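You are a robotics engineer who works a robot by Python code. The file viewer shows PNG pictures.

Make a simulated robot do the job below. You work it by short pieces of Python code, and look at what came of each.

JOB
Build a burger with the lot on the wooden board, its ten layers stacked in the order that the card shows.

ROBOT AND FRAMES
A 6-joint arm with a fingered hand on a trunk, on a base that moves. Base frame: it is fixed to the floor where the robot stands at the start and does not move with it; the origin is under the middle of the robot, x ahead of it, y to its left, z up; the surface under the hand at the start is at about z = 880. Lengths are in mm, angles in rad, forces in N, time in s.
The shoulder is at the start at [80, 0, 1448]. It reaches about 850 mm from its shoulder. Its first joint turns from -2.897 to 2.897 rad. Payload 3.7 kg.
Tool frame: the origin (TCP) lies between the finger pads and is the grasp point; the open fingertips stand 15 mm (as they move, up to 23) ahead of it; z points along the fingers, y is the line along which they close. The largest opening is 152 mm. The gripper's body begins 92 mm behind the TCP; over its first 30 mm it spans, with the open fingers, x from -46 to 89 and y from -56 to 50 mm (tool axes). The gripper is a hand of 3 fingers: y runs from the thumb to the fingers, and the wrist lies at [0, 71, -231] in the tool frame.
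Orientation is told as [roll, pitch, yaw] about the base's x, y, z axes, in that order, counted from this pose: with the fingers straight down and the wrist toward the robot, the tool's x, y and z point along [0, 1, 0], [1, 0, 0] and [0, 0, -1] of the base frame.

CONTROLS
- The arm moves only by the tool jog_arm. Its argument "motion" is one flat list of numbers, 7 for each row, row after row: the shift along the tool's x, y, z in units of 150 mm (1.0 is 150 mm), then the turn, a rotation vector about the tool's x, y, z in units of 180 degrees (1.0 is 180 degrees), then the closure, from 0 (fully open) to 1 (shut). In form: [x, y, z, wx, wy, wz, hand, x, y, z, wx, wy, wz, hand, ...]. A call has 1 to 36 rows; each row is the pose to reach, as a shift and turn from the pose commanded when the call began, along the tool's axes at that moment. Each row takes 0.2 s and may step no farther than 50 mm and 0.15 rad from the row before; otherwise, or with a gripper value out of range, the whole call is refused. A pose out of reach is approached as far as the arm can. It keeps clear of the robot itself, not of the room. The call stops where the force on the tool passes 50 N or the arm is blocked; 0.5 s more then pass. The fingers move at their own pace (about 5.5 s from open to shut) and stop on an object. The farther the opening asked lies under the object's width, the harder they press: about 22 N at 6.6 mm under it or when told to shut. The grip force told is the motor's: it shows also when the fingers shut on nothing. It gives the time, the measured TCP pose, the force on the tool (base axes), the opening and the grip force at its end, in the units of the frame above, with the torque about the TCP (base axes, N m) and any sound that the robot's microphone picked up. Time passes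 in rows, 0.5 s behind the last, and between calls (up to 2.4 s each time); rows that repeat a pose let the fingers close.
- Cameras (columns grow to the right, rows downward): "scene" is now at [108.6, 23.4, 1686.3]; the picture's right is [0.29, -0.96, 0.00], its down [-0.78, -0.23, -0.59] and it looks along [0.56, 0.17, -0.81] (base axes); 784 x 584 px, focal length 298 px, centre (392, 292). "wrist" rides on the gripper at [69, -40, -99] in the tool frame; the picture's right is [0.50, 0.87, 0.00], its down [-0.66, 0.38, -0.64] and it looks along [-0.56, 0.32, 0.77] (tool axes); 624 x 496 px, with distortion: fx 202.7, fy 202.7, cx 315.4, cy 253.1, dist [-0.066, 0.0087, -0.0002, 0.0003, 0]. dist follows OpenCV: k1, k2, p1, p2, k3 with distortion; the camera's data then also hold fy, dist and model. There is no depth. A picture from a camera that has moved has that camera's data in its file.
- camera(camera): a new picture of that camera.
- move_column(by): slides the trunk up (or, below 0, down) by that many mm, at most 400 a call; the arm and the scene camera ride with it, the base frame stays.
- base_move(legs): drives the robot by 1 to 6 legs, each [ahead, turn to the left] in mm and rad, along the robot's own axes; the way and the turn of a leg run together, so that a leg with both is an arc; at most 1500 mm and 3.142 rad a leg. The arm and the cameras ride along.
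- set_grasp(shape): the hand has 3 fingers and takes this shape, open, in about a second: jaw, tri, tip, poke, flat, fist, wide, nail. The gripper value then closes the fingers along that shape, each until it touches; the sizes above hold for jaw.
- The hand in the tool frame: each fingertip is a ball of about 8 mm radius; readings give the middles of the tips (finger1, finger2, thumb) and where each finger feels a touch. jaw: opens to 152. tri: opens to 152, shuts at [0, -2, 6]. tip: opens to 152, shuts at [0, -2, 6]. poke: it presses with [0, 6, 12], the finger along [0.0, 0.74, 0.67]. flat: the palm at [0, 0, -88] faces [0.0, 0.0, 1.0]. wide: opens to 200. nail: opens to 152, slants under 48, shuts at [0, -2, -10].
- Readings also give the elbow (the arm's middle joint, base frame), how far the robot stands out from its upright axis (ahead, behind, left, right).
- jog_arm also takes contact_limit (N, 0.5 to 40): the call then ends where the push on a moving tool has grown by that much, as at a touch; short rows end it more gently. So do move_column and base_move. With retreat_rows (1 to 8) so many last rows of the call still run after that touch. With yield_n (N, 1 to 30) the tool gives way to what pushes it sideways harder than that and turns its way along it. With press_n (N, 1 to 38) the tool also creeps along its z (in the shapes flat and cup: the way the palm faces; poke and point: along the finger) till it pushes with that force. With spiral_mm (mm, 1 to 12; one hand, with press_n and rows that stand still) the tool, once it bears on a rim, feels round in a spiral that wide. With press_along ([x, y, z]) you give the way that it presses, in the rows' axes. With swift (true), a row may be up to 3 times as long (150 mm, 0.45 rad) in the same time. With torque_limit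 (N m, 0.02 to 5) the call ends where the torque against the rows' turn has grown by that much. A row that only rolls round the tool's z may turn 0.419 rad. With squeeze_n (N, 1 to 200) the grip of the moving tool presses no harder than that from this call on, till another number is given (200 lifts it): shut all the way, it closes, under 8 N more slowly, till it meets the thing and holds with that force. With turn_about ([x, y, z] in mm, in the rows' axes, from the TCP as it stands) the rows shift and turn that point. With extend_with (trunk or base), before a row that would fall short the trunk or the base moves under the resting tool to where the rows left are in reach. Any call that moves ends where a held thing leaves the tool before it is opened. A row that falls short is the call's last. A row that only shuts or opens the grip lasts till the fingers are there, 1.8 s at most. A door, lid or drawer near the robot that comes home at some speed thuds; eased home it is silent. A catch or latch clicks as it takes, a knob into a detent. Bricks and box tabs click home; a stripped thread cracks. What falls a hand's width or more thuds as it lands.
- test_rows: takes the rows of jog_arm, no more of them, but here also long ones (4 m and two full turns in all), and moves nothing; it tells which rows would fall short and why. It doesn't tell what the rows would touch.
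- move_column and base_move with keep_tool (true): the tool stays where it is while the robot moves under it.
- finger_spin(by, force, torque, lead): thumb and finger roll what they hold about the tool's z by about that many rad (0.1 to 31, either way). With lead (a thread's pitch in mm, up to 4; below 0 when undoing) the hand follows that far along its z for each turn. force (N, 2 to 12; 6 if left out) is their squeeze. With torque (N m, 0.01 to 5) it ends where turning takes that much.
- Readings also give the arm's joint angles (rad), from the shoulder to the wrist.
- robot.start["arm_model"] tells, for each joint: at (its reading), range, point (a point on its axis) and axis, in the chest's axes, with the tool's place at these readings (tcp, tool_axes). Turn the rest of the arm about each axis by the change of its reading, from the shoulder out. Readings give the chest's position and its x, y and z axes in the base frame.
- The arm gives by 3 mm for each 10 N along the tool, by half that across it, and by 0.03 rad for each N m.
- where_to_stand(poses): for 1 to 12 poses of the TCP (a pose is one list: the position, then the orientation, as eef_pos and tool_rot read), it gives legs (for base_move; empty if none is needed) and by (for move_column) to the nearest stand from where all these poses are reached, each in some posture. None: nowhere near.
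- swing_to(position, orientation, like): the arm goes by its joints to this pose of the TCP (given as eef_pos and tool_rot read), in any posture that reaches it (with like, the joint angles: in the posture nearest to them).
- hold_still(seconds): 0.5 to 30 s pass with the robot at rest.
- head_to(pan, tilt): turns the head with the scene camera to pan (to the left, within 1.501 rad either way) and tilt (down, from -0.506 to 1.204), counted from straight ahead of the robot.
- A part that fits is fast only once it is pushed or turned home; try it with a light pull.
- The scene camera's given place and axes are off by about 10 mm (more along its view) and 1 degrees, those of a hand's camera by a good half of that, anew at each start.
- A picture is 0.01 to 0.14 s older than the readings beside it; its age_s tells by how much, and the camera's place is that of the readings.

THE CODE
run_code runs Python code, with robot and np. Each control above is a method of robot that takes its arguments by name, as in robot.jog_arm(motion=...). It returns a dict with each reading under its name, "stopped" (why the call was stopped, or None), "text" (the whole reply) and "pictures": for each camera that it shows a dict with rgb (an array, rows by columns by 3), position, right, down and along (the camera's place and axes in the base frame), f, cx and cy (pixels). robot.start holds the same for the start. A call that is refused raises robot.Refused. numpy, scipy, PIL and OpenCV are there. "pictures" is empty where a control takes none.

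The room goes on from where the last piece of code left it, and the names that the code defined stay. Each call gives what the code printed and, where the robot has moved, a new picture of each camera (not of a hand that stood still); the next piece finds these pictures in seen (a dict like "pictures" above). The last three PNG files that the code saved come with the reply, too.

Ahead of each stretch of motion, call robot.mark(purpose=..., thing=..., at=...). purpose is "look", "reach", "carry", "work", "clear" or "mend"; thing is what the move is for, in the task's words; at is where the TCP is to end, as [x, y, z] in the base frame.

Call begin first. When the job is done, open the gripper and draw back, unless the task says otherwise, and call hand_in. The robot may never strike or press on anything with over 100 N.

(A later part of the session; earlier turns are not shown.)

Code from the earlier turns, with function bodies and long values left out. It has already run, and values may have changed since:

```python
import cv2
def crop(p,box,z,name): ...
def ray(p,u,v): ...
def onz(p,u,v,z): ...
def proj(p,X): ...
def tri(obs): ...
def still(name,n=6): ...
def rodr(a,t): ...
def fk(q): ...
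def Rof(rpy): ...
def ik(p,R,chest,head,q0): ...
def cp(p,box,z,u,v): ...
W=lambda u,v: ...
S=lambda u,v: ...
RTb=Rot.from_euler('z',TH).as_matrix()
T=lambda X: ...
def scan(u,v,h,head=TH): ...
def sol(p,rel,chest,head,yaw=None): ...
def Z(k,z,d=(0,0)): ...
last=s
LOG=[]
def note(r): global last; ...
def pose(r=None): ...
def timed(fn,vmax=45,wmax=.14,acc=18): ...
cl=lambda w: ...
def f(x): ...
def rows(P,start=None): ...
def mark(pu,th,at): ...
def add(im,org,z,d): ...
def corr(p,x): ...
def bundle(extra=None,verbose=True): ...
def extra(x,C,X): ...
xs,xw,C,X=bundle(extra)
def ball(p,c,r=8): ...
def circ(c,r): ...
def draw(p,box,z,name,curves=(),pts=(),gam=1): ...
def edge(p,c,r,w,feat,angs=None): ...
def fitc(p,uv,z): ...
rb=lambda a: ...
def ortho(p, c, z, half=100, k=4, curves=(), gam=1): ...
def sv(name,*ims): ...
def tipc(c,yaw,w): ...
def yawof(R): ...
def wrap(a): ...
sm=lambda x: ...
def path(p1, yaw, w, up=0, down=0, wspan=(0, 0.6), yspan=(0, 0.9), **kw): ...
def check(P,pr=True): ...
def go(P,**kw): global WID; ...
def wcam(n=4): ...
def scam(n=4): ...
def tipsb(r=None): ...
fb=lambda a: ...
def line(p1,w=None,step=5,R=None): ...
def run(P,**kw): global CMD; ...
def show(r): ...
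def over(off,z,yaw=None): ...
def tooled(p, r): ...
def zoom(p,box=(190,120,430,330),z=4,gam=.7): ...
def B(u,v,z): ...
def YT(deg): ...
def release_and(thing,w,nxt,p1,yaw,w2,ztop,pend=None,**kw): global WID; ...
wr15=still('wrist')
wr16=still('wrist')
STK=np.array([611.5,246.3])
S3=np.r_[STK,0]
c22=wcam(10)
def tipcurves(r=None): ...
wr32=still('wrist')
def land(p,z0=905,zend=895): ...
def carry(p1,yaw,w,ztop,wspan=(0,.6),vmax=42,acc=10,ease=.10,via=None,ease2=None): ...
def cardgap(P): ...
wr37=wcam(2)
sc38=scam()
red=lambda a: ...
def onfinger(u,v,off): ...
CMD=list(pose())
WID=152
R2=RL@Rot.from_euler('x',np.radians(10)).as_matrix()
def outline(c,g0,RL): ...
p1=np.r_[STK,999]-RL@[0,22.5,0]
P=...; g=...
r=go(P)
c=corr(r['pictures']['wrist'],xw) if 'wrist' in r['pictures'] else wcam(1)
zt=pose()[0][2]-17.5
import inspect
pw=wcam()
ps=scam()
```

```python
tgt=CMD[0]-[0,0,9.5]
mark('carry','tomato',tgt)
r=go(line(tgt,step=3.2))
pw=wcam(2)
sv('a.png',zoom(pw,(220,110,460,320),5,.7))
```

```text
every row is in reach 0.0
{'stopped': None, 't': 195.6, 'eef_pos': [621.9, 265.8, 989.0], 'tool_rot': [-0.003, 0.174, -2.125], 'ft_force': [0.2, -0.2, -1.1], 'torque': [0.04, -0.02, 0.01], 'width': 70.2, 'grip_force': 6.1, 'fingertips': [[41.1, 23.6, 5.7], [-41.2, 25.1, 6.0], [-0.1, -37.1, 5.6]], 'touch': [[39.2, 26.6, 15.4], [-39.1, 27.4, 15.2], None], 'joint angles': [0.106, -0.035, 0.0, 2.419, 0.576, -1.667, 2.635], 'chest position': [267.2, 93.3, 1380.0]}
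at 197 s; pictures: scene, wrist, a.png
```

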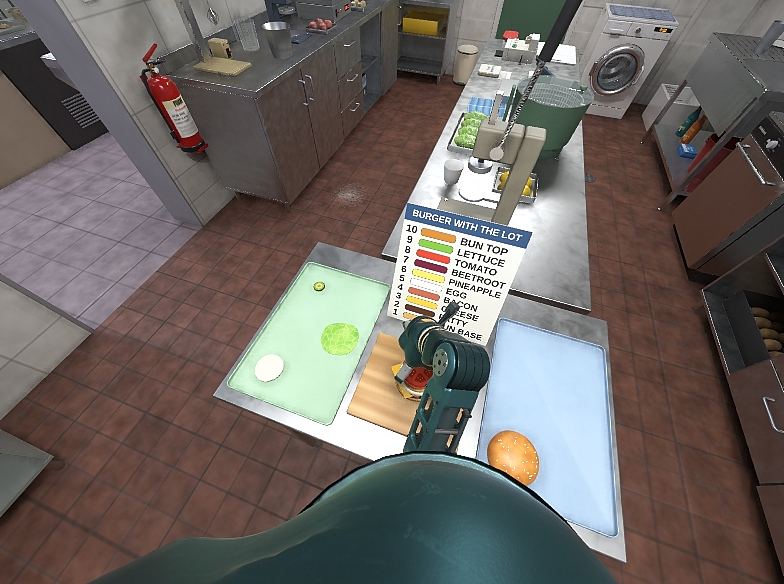

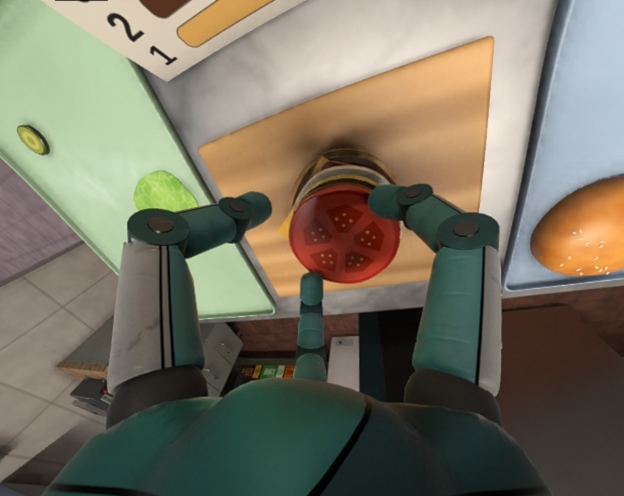

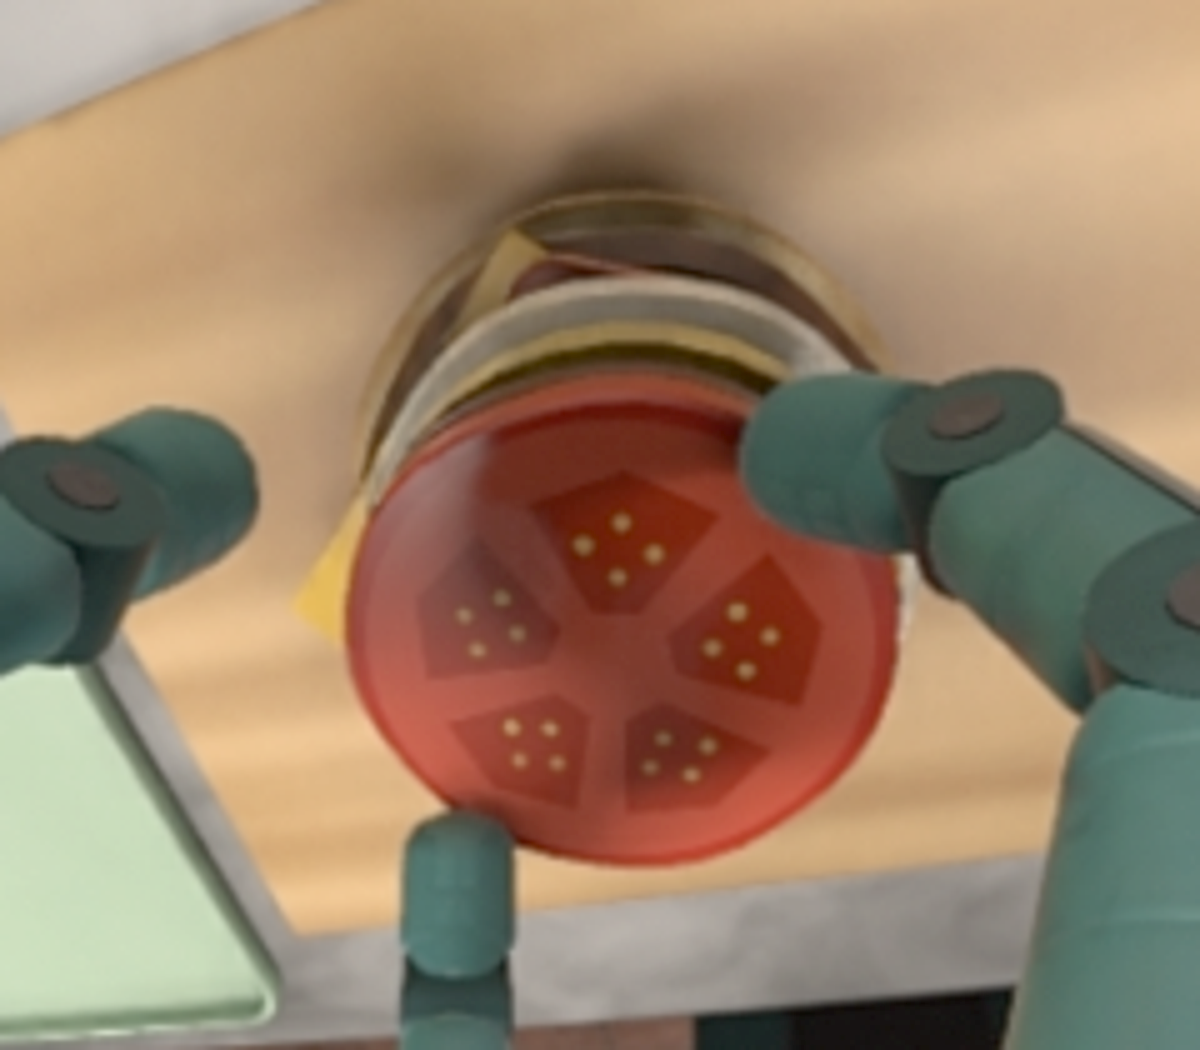

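```python
tgt=CMD[0]-[0,0,0.8]
mark('clear','tomato',tgt)
r=go([(tgt,CMD[1],cl(w)) for w in (76,82,88,94)])
pw=wcam(3);ps=scam(3)
sv('a.png',zoom(pw,(220,110,460,320),5,.7))
sv('c.png',ortho(pw,S3,972,80,5,[circ(np.r_[STK,972],38)]),ortho(ps,S3,972,80,5,[circ(np.r_[STK,972],38)]))
L0=B(698.5,292,886)
sv('b.png',ortho(pw,L0,886,80,5,[circ(L0,50)]),ortho(ps,L0,886,80,5,[circ(L0,50)]))
```

```text
every row is in reach 0.0
{'stopped': None, 't': 200.4, 'eef_pos': [623.0, 267.4, 988.5], 'tool_rot': [-0.003, 0.174, -2.127], 'ft_force': [0.7, -0.6, 0.0], 'mean force': [0.05, 0.19, 0.25], 'torque': [0.0, 0.03, 0.03], 'width': 93.1, 'grip_force': 0.0, 'fingertips': [[46.8, 27.9, 6.7], [-48.0, 27.3, 6.3], [-0.1, -55.4, 6.3]], 'joint angles': [0.106, -0.037, 0.0, 2.417, 0.574, -1.663, 2.634], 'chest position': [267.2, 93.3, 1379.9]}
at 200 s; pictures: scene, wrist, a.png, c.png, b.png
```

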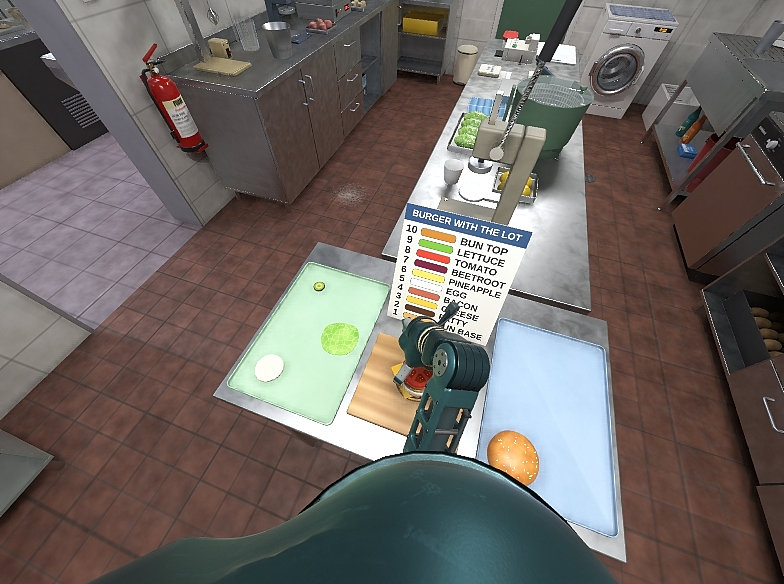

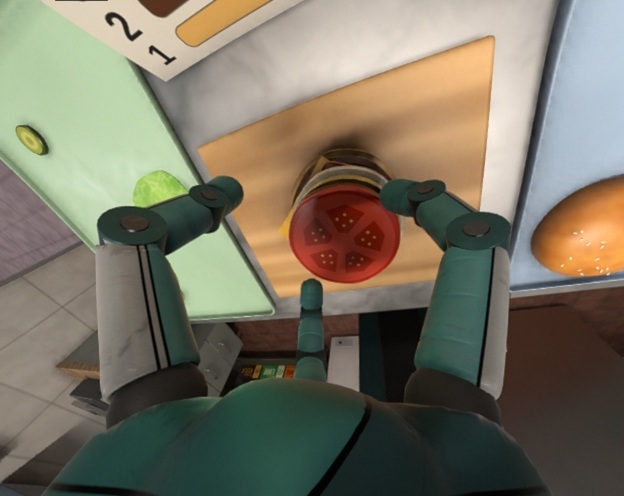

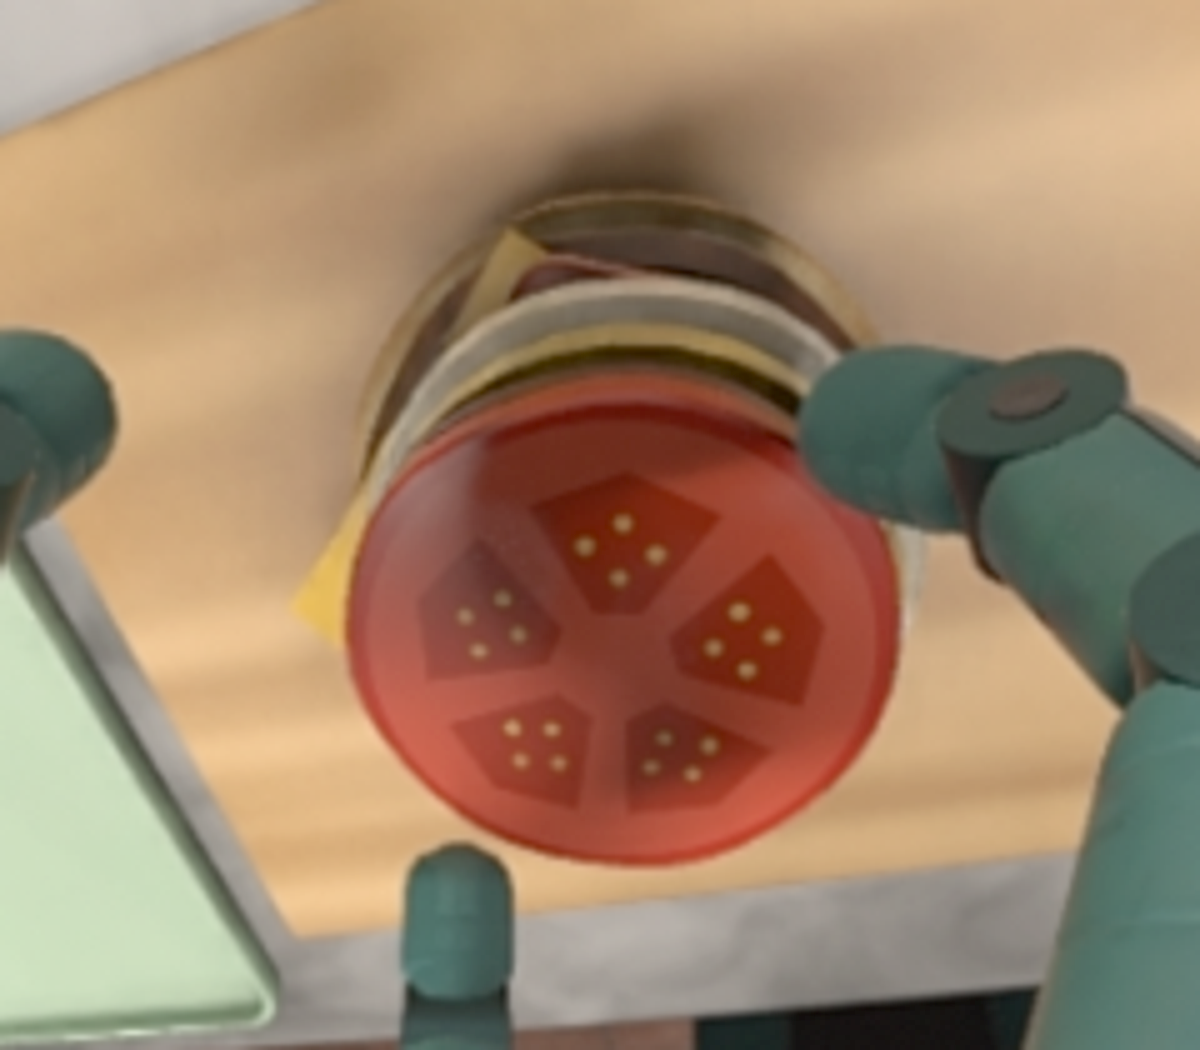

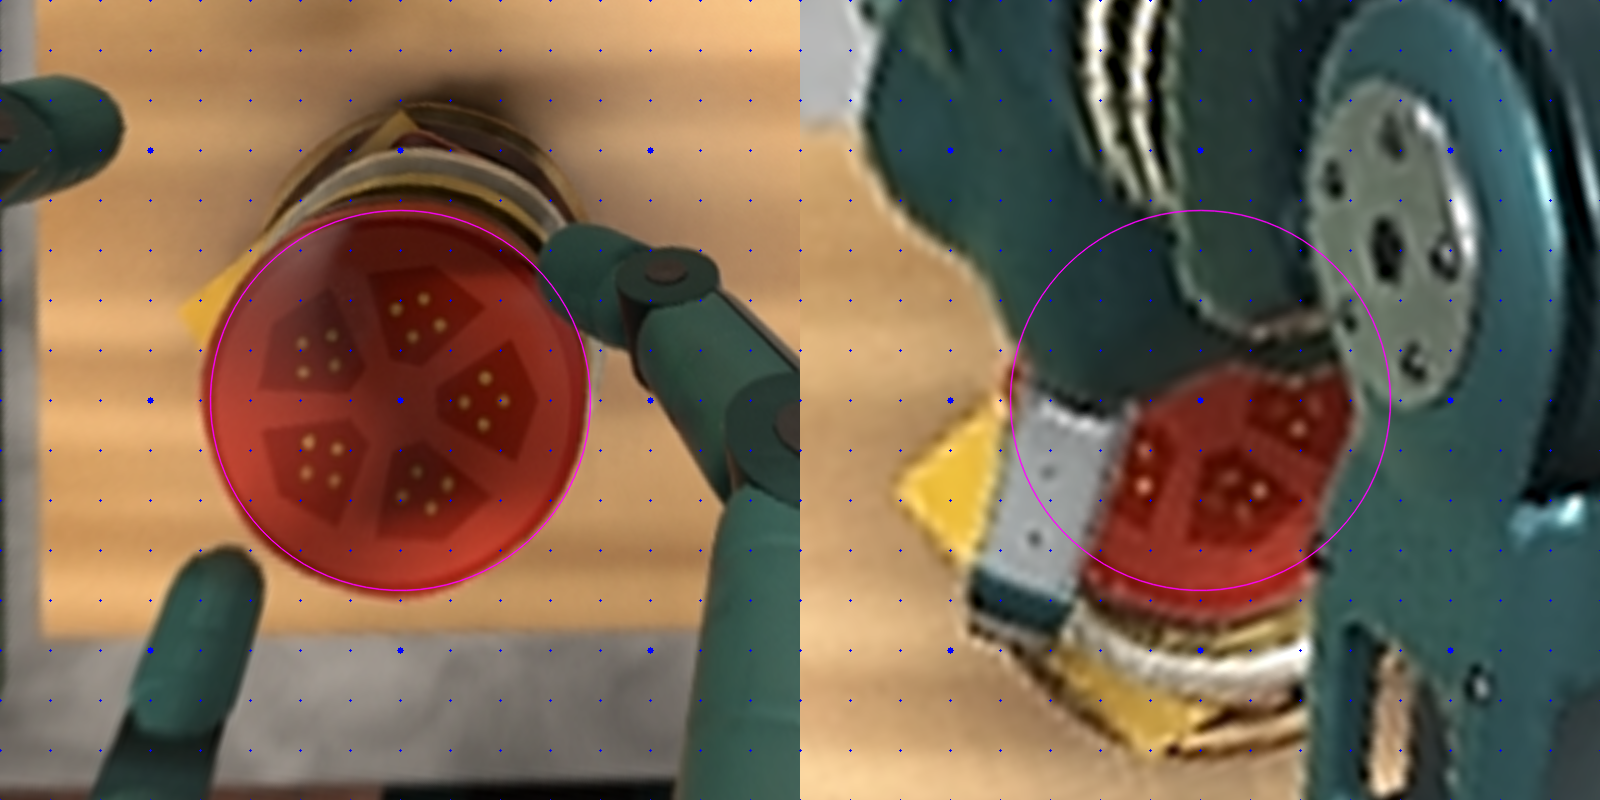

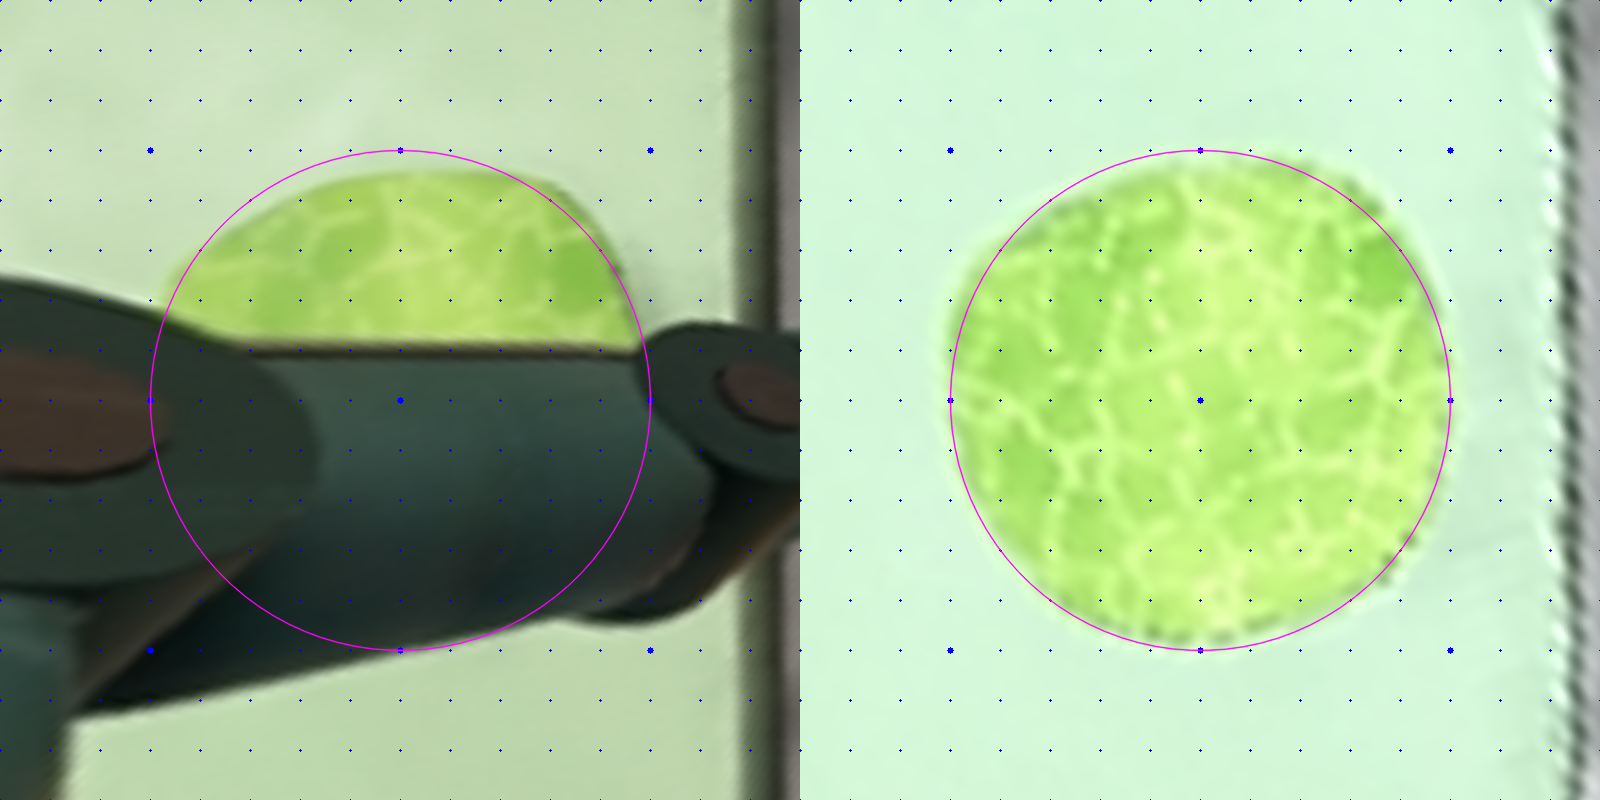

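```python
LT=B(698,293,935)
P=carry(LT,YT(-112),116,1018,wspan=(0,.5),ease=.14,ease2=.06)
check(P)
print(cardgap(P))
def stackgap(P,top=973,rad=58):
    out=[]
    for p,R,c in P:
        r_=152*(1-c)/2+8;H=np.array([(r_*np.cos(a),r_*np.sin(a),7) for a in np.radians([30,150,270])])@R.T+p
        d=np.linalg.norm(H[:,:2]-STK,axis=1)-rad;h=H[:,2]-top
        out.append((np.hypot(np.maximum(d,0),np.maximum(h,0))-9).min())
    return np.round(out)
print(stackgap(P))
```

```text
[672.9  78.8 996.5] -2.12 97 [ 0.1  -0.02  2.43  0.58 -1.7   2.65] 0.0 [ 392.   16. 1038.]
[ 673.9   83.6 1012. ] -2.11 103 [ 0.08  0.03  2.46  0.58 -1.76  2.69] 0.0 [ 408.   16. 1040.]
[ 679.2  109.5 1017.7] -2.04 108 [-0.02  0.09  2.43  0.54 -1.79  2.72] 0.0 [ 427.   23. 1043.]
[ 685.2  145.9 1018. ] -1.95 113 [-0.16  0.15  2.37  0.49 -1.81  2.74] 0.0 [ 446.   35. 1048.]
[ 690.2  186.5 1018. ] -1.86 116 [-0.28  0.22  2.28  0.45 -1.81  2.74] 0.0 [ 465.   53. 1055.]
[ 693.8  227.1 1018. ] -1.78 116 [-0.4   0.29  2.17  0.41 -1.8   2.75] 0.0 [ 481.   75. 1063.]
[ 696.5  265.9 1007.4] -1.71 116 [-0.49  0.34  2.05  0.39 -1.75  2.73] 0.0 [ 489.   93. 1070.]
[697.7 288.  981. ] -1.68 116 [-0.54  0.34  1.93  0.37 -1.65  2.7 ] 0.0 [ 485.   99. 1070.]
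[698.  293.  956.4] -1.67 116 [-0.55  0.31  1.87  0.37 -1.57  2.67] 0.0 [ 477.   96. 1066.]
[698.  293.  940.8] -1.67 116 [-0.55  0.29  1.83  0.37 -1.52  2.65] 0.0 [ 472.   92. 1063.]
[698. 293. 935.] -1.67 116 [-0.55  0.29  1.82  0.37 -1.5   2.64] 0.0 [ 470.   91. 1063.]
every row is in reach 0.0
[119. 123. 116. 105.  96.  92. 102.  91.  83.  77.  75.]
[  3.  18.  25.  26.  40.  71. 104. 123. 128. 128. 128.]
at 200 s; pictures: scene, wrist
```

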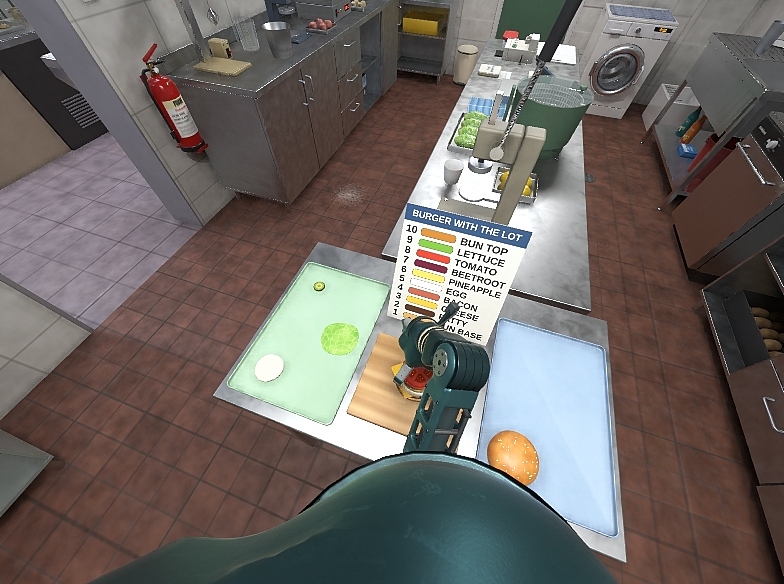

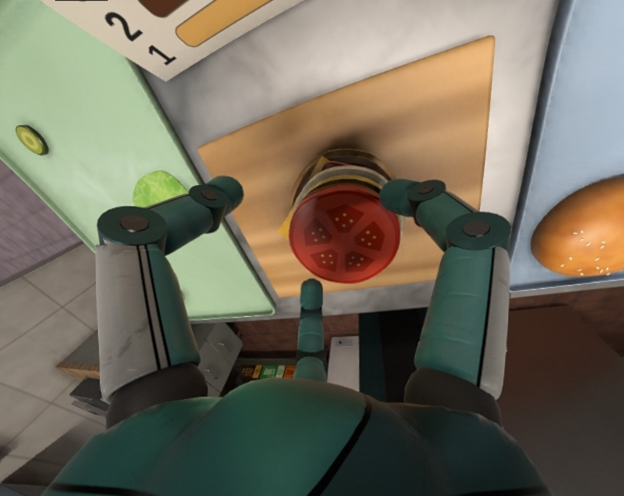

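```python
mark('reach','lettuce',B(698,293,900))
r=go(P)
pw=wcam();ps=scam()
sv('a.png',zoom(pw,(190,110,440,330),5,.9))
sv('b.png',ortho(pw,L0,886,80,6,[circ(L0,50)]+list(tipcurves())))
sv('c.png',ortho(ps,S3,972,80,5,[circ(np.r_[STK,972],38)]))
```

```text
every row is in reach 0.0
{'stopped': None, 't': 203.0, 'eef_pos': [586.8, 480.0, 935.0], 'tool_rot': [0.003, 0.002, -1.673], 'ft_force': [-0.2, -0.2, -0.4], 'torque': [-0.02, -0.02, 0.0], 'width': 111.6, 'grip_force': 0.0, 'fingertips': [[56.8, 33.2, 5.4], [-57.7, 32.6, 5.8], [-0.5, -66.2, 6.6]], 'joint angles': [-0.546, 0.284, 0.0, 1.819, 0.363, -1.496, 2.641], 'chest position': [267.3, 93.4, 1380.0]}
at 203 s; pictures: scene, wrist, a.png, b.png, c.png
```

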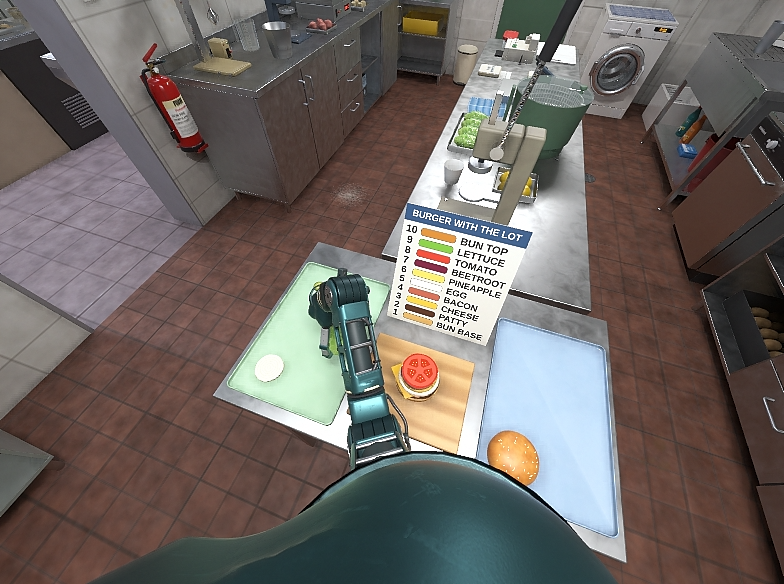

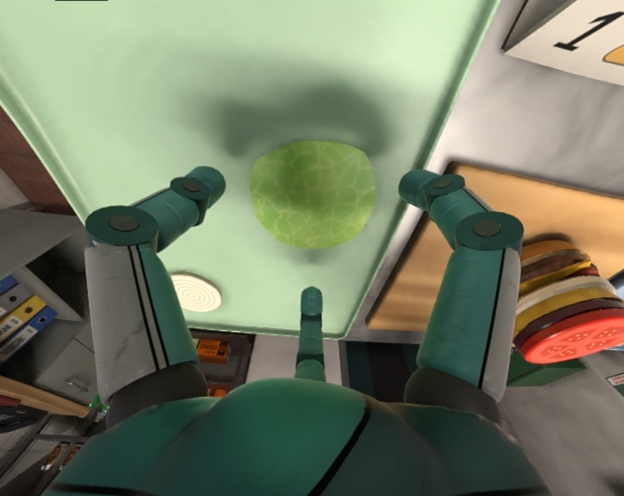

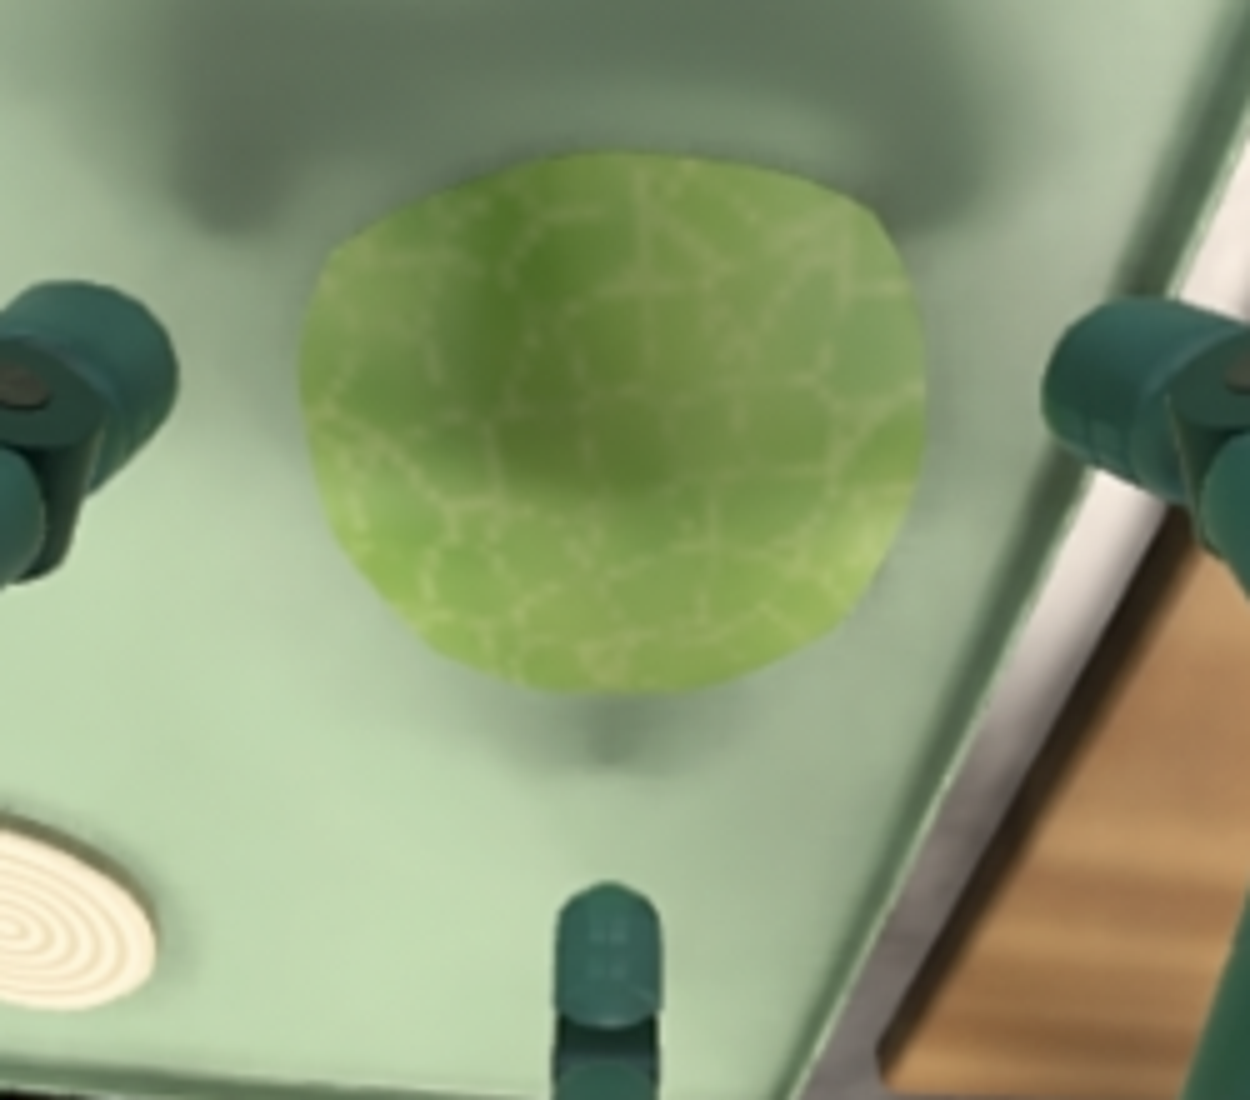

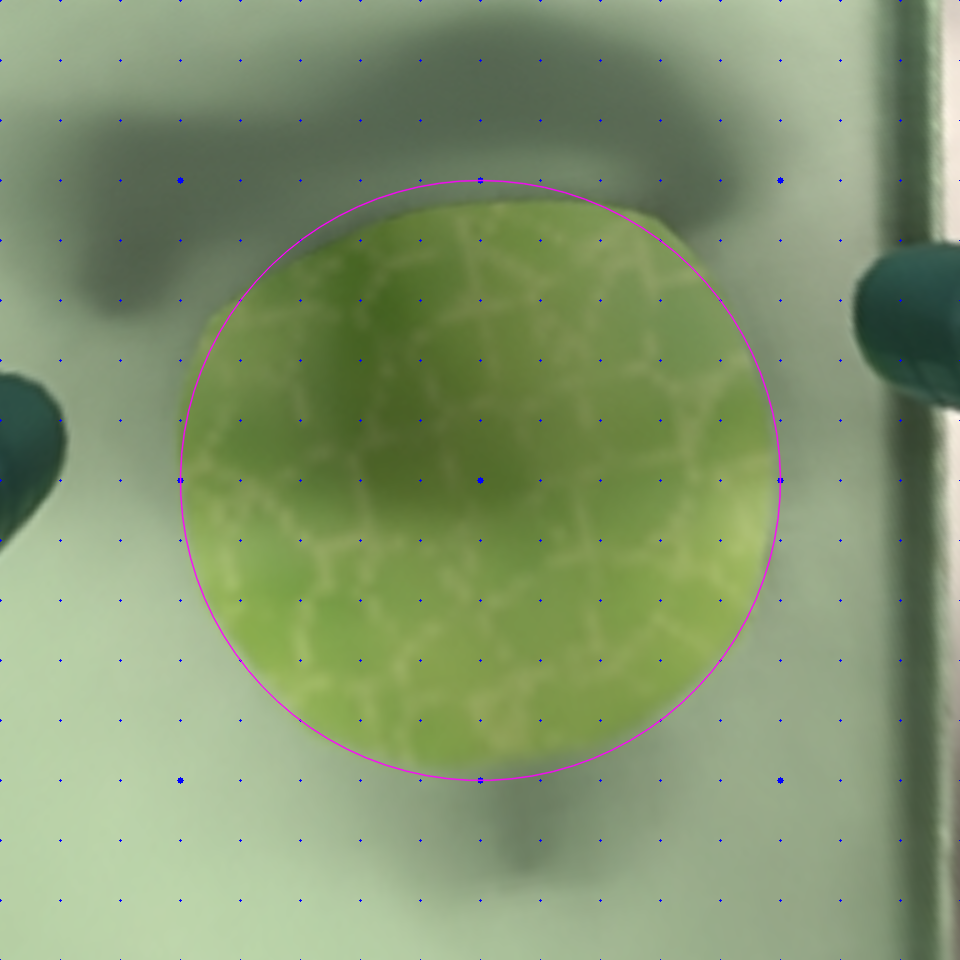

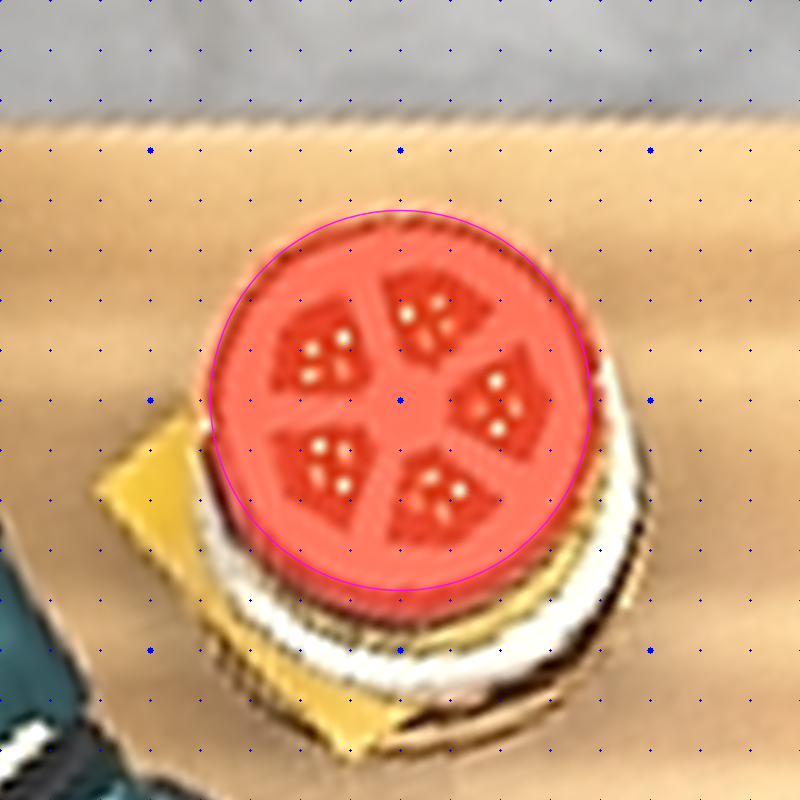

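```python
cands=[]
for i,r_ in enumerate(LOG):
    if 'wrist' in r_.get('pictures',{}):
        p=corr(r_['pictures']['wrist'],xw);uv=proj(p,L0[None])[0];d=np.linalg.norm(p['position']-L0)
        if 20<uv[0]<604 and 20<uv[1]<400 and d<330 and (L0-p['position'])@p['along']>0: cands.append((i,uv.round(),round(d),T(p['position']).round()))
for c in cands:print(c)
print(len(LOG))
```

```text
92
at 203 s; pictures: none, as the robot has not moved
```

```python
print([ (i,list(r_.get('pictures',{}).keys())) for i,r_ in enumerate(LOG)][-8:])
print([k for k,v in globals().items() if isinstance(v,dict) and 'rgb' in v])
for k,v in list(globals().items()):
    if isinstance(v,dict) and 'rgb' in v and 'position' in v:
        try:
            uv=proj(v,L0[None])[0];print(k,v['rgb'].shape,T(v['position']).round(),uv.round())
        except Exception as e: print(k,e)
```

```text
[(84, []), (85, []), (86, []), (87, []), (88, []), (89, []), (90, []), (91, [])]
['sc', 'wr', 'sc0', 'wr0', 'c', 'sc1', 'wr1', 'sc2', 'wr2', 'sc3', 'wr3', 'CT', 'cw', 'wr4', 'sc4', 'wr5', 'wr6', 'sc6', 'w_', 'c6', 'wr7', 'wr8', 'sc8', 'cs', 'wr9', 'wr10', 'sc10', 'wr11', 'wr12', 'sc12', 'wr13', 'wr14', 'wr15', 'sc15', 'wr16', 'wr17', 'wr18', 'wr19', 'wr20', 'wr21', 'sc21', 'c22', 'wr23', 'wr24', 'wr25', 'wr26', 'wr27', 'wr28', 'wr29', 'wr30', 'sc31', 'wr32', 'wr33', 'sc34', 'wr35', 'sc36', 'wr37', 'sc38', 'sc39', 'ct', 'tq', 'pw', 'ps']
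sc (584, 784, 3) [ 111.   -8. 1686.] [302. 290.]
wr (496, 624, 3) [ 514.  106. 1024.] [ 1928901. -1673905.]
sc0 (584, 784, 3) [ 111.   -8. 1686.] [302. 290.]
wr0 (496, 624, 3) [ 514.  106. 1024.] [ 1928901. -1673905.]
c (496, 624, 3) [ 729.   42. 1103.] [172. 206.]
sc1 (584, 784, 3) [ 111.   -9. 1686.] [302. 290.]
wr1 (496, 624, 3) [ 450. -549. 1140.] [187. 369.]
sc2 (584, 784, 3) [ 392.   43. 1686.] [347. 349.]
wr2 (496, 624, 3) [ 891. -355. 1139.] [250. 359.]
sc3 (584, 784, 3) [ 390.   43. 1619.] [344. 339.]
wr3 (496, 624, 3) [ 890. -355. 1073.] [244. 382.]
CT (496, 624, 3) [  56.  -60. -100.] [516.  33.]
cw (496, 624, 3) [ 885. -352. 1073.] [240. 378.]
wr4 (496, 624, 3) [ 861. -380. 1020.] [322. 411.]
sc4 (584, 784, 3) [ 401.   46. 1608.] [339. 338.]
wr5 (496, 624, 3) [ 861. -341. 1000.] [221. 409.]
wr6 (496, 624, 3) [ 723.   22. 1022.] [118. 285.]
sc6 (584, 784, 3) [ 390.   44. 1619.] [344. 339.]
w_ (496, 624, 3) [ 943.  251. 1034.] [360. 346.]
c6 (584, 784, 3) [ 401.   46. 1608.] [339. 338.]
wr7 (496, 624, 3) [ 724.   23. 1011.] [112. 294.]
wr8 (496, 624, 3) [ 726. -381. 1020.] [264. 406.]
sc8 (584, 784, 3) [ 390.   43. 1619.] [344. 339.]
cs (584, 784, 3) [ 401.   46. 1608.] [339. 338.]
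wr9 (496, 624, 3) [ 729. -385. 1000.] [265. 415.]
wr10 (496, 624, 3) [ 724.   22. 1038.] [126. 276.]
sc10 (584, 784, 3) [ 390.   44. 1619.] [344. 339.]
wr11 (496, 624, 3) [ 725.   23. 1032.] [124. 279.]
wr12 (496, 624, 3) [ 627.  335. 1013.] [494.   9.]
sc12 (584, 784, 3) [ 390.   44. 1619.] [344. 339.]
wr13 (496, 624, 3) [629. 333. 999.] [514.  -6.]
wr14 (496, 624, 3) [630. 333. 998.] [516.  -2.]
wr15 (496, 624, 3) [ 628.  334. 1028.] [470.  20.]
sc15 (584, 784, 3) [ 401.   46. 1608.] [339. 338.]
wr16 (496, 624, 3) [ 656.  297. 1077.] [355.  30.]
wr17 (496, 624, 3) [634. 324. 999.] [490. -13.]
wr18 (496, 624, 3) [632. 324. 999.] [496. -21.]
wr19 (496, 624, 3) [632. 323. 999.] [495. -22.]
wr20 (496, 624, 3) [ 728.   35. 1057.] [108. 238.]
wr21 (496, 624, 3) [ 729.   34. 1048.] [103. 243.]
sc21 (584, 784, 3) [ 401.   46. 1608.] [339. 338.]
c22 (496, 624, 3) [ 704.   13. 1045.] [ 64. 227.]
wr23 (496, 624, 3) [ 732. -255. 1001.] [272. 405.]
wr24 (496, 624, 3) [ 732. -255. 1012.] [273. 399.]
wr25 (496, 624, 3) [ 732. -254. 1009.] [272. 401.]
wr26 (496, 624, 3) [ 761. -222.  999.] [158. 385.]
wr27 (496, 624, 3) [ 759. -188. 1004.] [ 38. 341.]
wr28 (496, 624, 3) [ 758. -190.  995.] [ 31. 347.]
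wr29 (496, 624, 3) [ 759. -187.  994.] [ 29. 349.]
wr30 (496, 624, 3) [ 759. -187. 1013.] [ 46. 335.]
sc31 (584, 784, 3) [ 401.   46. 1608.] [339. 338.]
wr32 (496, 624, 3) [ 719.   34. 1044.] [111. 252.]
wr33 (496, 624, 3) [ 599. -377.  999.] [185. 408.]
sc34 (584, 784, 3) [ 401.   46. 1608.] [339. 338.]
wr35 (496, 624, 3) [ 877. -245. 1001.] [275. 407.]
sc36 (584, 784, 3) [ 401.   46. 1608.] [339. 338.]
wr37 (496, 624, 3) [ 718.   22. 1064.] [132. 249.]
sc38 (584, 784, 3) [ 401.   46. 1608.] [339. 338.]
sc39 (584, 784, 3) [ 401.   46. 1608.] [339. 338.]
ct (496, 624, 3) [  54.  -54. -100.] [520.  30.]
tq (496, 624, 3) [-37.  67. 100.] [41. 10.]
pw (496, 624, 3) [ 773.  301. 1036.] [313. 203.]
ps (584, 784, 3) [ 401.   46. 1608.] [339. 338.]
at 203 s; pictures: none, as the robot has not moved
```

```python
def crop(p,X,h=55,z=6):
    uv=proj(p,X[None])[0].round().astype(int);return zoom(p,(uv[0]-h,uv[1]-h,uv[0]+h,uv[1]+h),z,1)
sv('a.png',crop(wr37,L0,45),crop(wr32,L0,45),crop(c22,L0,45))
def feat(im):
    g=im.astype(np.float32);g=np.log(g[...,2]+g[...,0]+10)
    return cv2.GaussianBlur(g,(0,0),2.5)-cv2.GaussianBlur(g,(0,0),9)
import matplotlib
res=[]
for other in (sc38,wr15,wr16):
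    zs=np.arange(882,905,1.);S=[]
    for z in zs:
        def O(p):
            half,k=60,3;n=2*half*k;a=(np.arange(n)+.5)/k-half;V,U=np.meshgrid(-a,-a)
            Xw=np.stack([U.ravel(),V.ravel(),0*U.ravel()],1)@RTb.T+[L0[0],L0[1],z];uv=proj(p,Xw).astype(np.float32)
            return cv2.remap(p['rgb'],uv[:,0].reshape(n,n),uv[:,1].reshape(n,n),cv2.INTER_CUBIC)
        a,b=feat(O(pw)),feat(O(other));G=lambda x:cv2.GaussianBlur(x,(0,0),15)
        S.append(G(a*b)/np.sqrt(G(a*a)*G(b*b)+1e-12))
    S=np.array(S);Z=zs[S.argmax(0)];Q=S.max(0)
    print(np.where(Q>.5,Z-884.5,np.nan)[60:301:30,60:301:30])
```

```text
Traceback (most recent call last):
  File "code95", line 7, in <module>
    import matplotlib
ModuleNotFoundError: No module named 'matplotlib'
at 203 s; pictures: a.png
```

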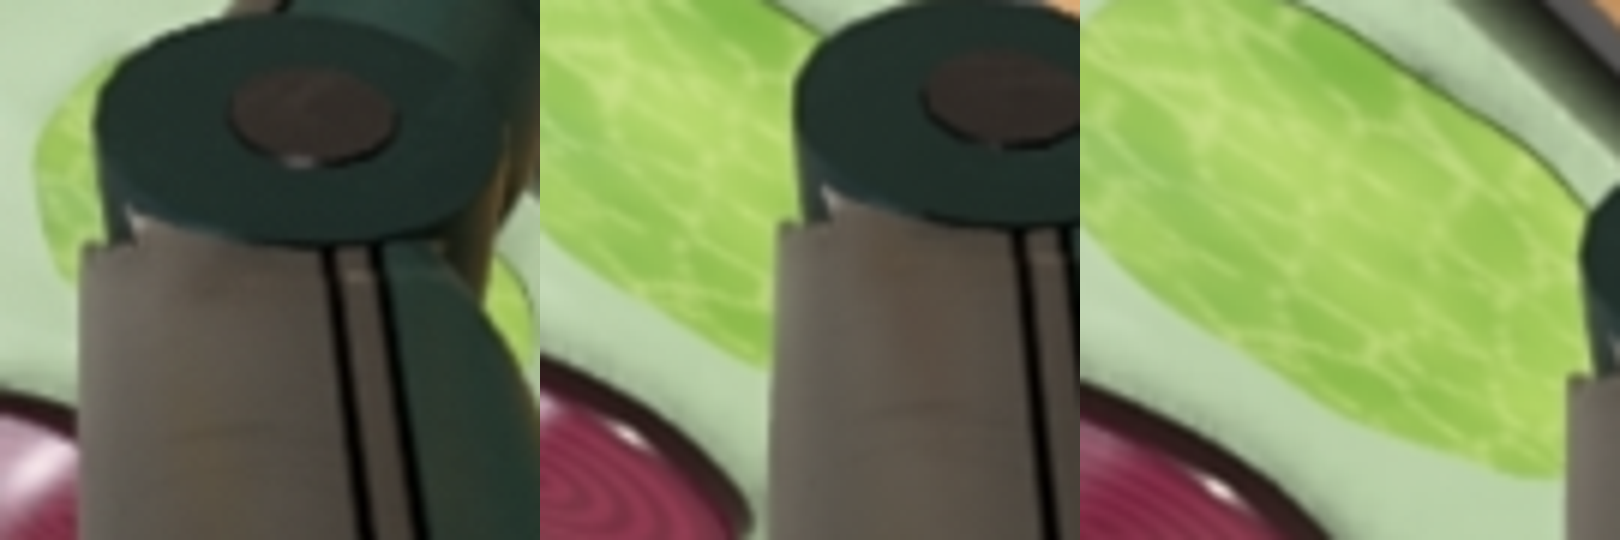

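```python
for other in (sc38,c22,wr16):
    zs=np.arange(882,905,1.);S=[]
    for z in zs:
        def O(p):
            half,k=60,3;n=2*half*k;a=(np.arange(n)+.5)/k-half;V,U=np.meshgrid(-a,-a)
            Xw=np.stack([U.ravel(),V.ravel(),0*U.ravel()],1)@RTb.T+[L0[0],L0[1],z];uv=proj(p,Xw).astype(np.float32)
            return cv2.remap(p['rgb'],uv[:,0].reshape(n,n),uv[:,1].reshape(n,n),cv2.INTER_CUBIC)
        a,b=feat(O(pw)),feat(O(other));G=lambda x:cv2.GaussianBlur(x,(0,0),15)
        S.append(G(a*b)/np.sqrt(G(a*a)*G(b*b)+1e-12))
    S=np.array(S);Z=zs[S.argmax(0)];Q=S.max(0)
    print(np.where(Q>.5,Z-884.5,np.nan)[60:301:30,60:301:30])
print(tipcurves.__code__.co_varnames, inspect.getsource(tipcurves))
for i,r_ in enumerate(LOG[14:45]):
    print(i+14,r_['t'],np.round(T(np.array(r_['eef_pos']))),r_['width'],r_['grip_force'],r_['ft_force'],r_.get('touch'),r_['stopped'])
```

```text
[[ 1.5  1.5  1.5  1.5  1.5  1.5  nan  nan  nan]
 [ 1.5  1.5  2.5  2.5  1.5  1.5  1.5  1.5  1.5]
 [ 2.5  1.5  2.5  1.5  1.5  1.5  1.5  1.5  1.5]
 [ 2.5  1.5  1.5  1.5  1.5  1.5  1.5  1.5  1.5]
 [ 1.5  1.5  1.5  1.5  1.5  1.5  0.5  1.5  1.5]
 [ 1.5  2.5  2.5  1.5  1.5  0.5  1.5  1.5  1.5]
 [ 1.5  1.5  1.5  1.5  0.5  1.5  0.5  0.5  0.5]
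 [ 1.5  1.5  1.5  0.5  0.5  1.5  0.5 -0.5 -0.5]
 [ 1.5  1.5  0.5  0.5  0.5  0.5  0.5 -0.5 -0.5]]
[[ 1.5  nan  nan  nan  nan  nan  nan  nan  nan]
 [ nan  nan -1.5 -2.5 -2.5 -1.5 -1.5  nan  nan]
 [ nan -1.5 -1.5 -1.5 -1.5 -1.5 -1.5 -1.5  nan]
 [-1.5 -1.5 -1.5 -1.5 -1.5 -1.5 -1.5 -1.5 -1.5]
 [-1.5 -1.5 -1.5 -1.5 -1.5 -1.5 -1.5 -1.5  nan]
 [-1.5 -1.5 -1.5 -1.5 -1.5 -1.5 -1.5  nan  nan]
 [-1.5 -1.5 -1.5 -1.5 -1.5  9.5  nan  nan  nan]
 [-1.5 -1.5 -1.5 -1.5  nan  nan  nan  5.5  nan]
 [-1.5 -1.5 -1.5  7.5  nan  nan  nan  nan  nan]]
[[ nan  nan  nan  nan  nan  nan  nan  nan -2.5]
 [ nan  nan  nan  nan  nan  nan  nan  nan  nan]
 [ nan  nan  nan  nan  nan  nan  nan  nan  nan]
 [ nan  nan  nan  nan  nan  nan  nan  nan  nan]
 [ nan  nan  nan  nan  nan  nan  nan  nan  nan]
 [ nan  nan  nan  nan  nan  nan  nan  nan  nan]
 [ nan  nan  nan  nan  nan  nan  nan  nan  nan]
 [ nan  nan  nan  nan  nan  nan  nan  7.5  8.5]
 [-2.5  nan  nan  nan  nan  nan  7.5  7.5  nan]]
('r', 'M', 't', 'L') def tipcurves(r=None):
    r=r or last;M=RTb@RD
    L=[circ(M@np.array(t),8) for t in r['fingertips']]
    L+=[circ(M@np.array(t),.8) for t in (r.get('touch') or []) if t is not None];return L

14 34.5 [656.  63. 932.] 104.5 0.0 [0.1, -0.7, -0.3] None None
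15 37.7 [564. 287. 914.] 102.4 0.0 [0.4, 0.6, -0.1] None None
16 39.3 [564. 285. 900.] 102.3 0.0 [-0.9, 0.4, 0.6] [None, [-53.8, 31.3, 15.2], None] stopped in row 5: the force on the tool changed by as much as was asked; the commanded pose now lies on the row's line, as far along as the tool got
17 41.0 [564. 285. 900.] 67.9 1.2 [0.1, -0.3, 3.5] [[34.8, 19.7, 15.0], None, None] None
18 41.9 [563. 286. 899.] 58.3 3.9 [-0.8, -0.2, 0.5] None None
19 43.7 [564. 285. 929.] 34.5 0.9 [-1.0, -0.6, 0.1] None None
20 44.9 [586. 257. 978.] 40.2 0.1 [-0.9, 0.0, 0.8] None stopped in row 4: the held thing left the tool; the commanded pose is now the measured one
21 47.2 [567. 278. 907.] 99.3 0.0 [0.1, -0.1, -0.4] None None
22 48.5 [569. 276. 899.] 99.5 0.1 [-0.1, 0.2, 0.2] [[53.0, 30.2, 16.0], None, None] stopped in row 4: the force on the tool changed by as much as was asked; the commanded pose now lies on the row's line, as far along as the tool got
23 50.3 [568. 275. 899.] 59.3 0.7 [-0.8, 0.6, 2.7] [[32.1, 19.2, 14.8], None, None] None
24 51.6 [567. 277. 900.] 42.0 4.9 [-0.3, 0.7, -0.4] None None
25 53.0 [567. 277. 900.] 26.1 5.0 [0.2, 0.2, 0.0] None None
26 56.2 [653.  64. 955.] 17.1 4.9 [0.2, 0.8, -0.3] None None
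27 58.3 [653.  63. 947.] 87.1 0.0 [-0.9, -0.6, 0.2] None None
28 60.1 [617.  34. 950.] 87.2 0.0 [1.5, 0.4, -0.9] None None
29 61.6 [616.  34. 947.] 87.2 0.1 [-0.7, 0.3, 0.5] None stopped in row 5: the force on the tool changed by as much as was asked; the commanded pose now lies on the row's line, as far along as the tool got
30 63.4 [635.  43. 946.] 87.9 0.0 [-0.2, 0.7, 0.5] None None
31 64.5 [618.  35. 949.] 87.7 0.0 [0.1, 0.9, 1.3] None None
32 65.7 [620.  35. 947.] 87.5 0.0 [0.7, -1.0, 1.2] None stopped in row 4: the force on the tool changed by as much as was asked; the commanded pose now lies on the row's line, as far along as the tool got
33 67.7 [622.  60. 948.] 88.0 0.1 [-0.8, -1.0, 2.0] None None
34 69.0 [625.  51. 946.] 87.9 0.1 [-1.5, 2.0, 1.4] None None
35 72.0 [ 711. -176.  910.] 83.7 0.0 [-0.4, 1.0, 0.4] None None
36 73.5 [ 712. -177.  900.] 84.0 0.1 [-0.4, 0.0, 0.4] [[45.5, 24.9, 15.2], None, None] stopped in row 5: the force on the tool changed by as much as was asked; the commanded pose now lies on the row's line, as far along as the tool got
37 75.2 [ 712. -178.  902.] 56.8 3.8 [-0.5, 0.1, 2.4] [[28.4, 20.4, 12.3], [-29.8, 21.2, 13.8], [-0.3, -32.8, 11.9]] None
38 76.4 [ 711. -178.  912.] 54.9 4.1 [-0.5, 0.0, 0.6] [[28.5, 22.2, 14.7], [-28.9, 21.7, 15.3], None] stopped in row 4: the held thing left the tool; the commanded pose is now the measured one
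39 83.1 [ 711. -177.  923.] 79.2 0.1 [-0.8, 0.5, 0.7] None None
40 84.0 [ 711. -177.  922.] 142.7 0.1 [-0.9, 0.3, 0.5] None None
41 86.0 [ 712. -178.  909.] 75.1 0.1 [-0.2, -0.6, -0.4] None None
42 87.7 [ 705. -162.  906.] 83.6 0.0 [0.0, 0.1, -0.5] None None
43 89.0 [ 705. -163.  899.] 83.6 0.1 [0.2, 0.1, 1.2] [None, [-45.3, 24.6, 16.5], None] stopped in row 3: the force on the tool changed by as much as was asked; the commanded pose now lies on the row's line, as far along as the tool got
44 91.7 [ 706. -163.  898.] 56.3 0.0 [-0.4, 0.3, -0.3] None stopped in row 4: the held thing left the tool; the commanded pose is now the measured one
at 203 s; pictures: none, as the robot has not moved
```

```python
LT=B(699,293,899.5)
mark('reach','lettuce',LT)
P=line(np.r_[LT[:2],905],w=110,step=5)+[(np.r_[LT[:2],z],CMD[1],cl(110)) for z in (902,899,896)]
r=go(P,contact_limit=2.5)
print(CMD[0],T(CMD[0]))
r=go([(CMD[0],CMD[1],cl(w)) for w in (104,98,92,86,80,74,68,62)],squeeze_n=5,press_n=2.5)
pw=wcam(2)
sv('a.png',zoom(pw,(190,110,440,330),5,.9))
```

```text
every row is in reach 0.0
{'stopped': "stopped in row 10: the force on the tool changed by as much as was asked; the commanded pose now lies on the row's line, as far along as the tool got", 't': 205.6, 'eef_pos': [587.1, 479.3, 899.1], 'tool_rot': [0.001, 0.0, -1.673], 'ft_force': [0.3, 0.3, -0.1], 'torque': [-0.04, 0.04, 0.0], 'width': 112.9, 'grip_force': 0.0, 'fingertips': [[54.7, 32.4, 6.1], [-54.9, 32.5, 6.0], [0.8, -62.4, 5.7]], 'touch': [None, [-59.5, 33.3, 16.6], None], 'joint angles': [-0.546, 0.253, 0.0, 1.724, 0.368, -1.381, 2.597], 'chest position': [267.3, 93.4, 1379.9]}
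[587.946 478.298 899.15 ] [699.   293.   899.15]
every row is in reach 0.0
{'stopped': None, 't': 210.5, 'eef_pos': [587.3, 479.3, 899.0], 'tool_rot': [0.004, 0.003, -1.671], 'ft_force': [0.0, 1.3, 3.1], 'mean force': [0.04, 0.19, 2.22], 'torque': [0.15, 0.0, 0.03], 'width': 52.6, 'grip_force': 0.6, 'fingertips': [[28.1, 15.6, 5.9], [-28.4, 15.4, 5.9], [0.1, -35.2, 6.8]], 'touch': [None, [-26.7, 16.6, 15.0], None], 'joint angles': [-0.546, 0.251, 0.0, 1.724, 0.37, -1.375, 2.594], 'chest position': [266.9, 93.0, 1380.0]}
at 210 s; pictures: scene, wrist, a.png
```

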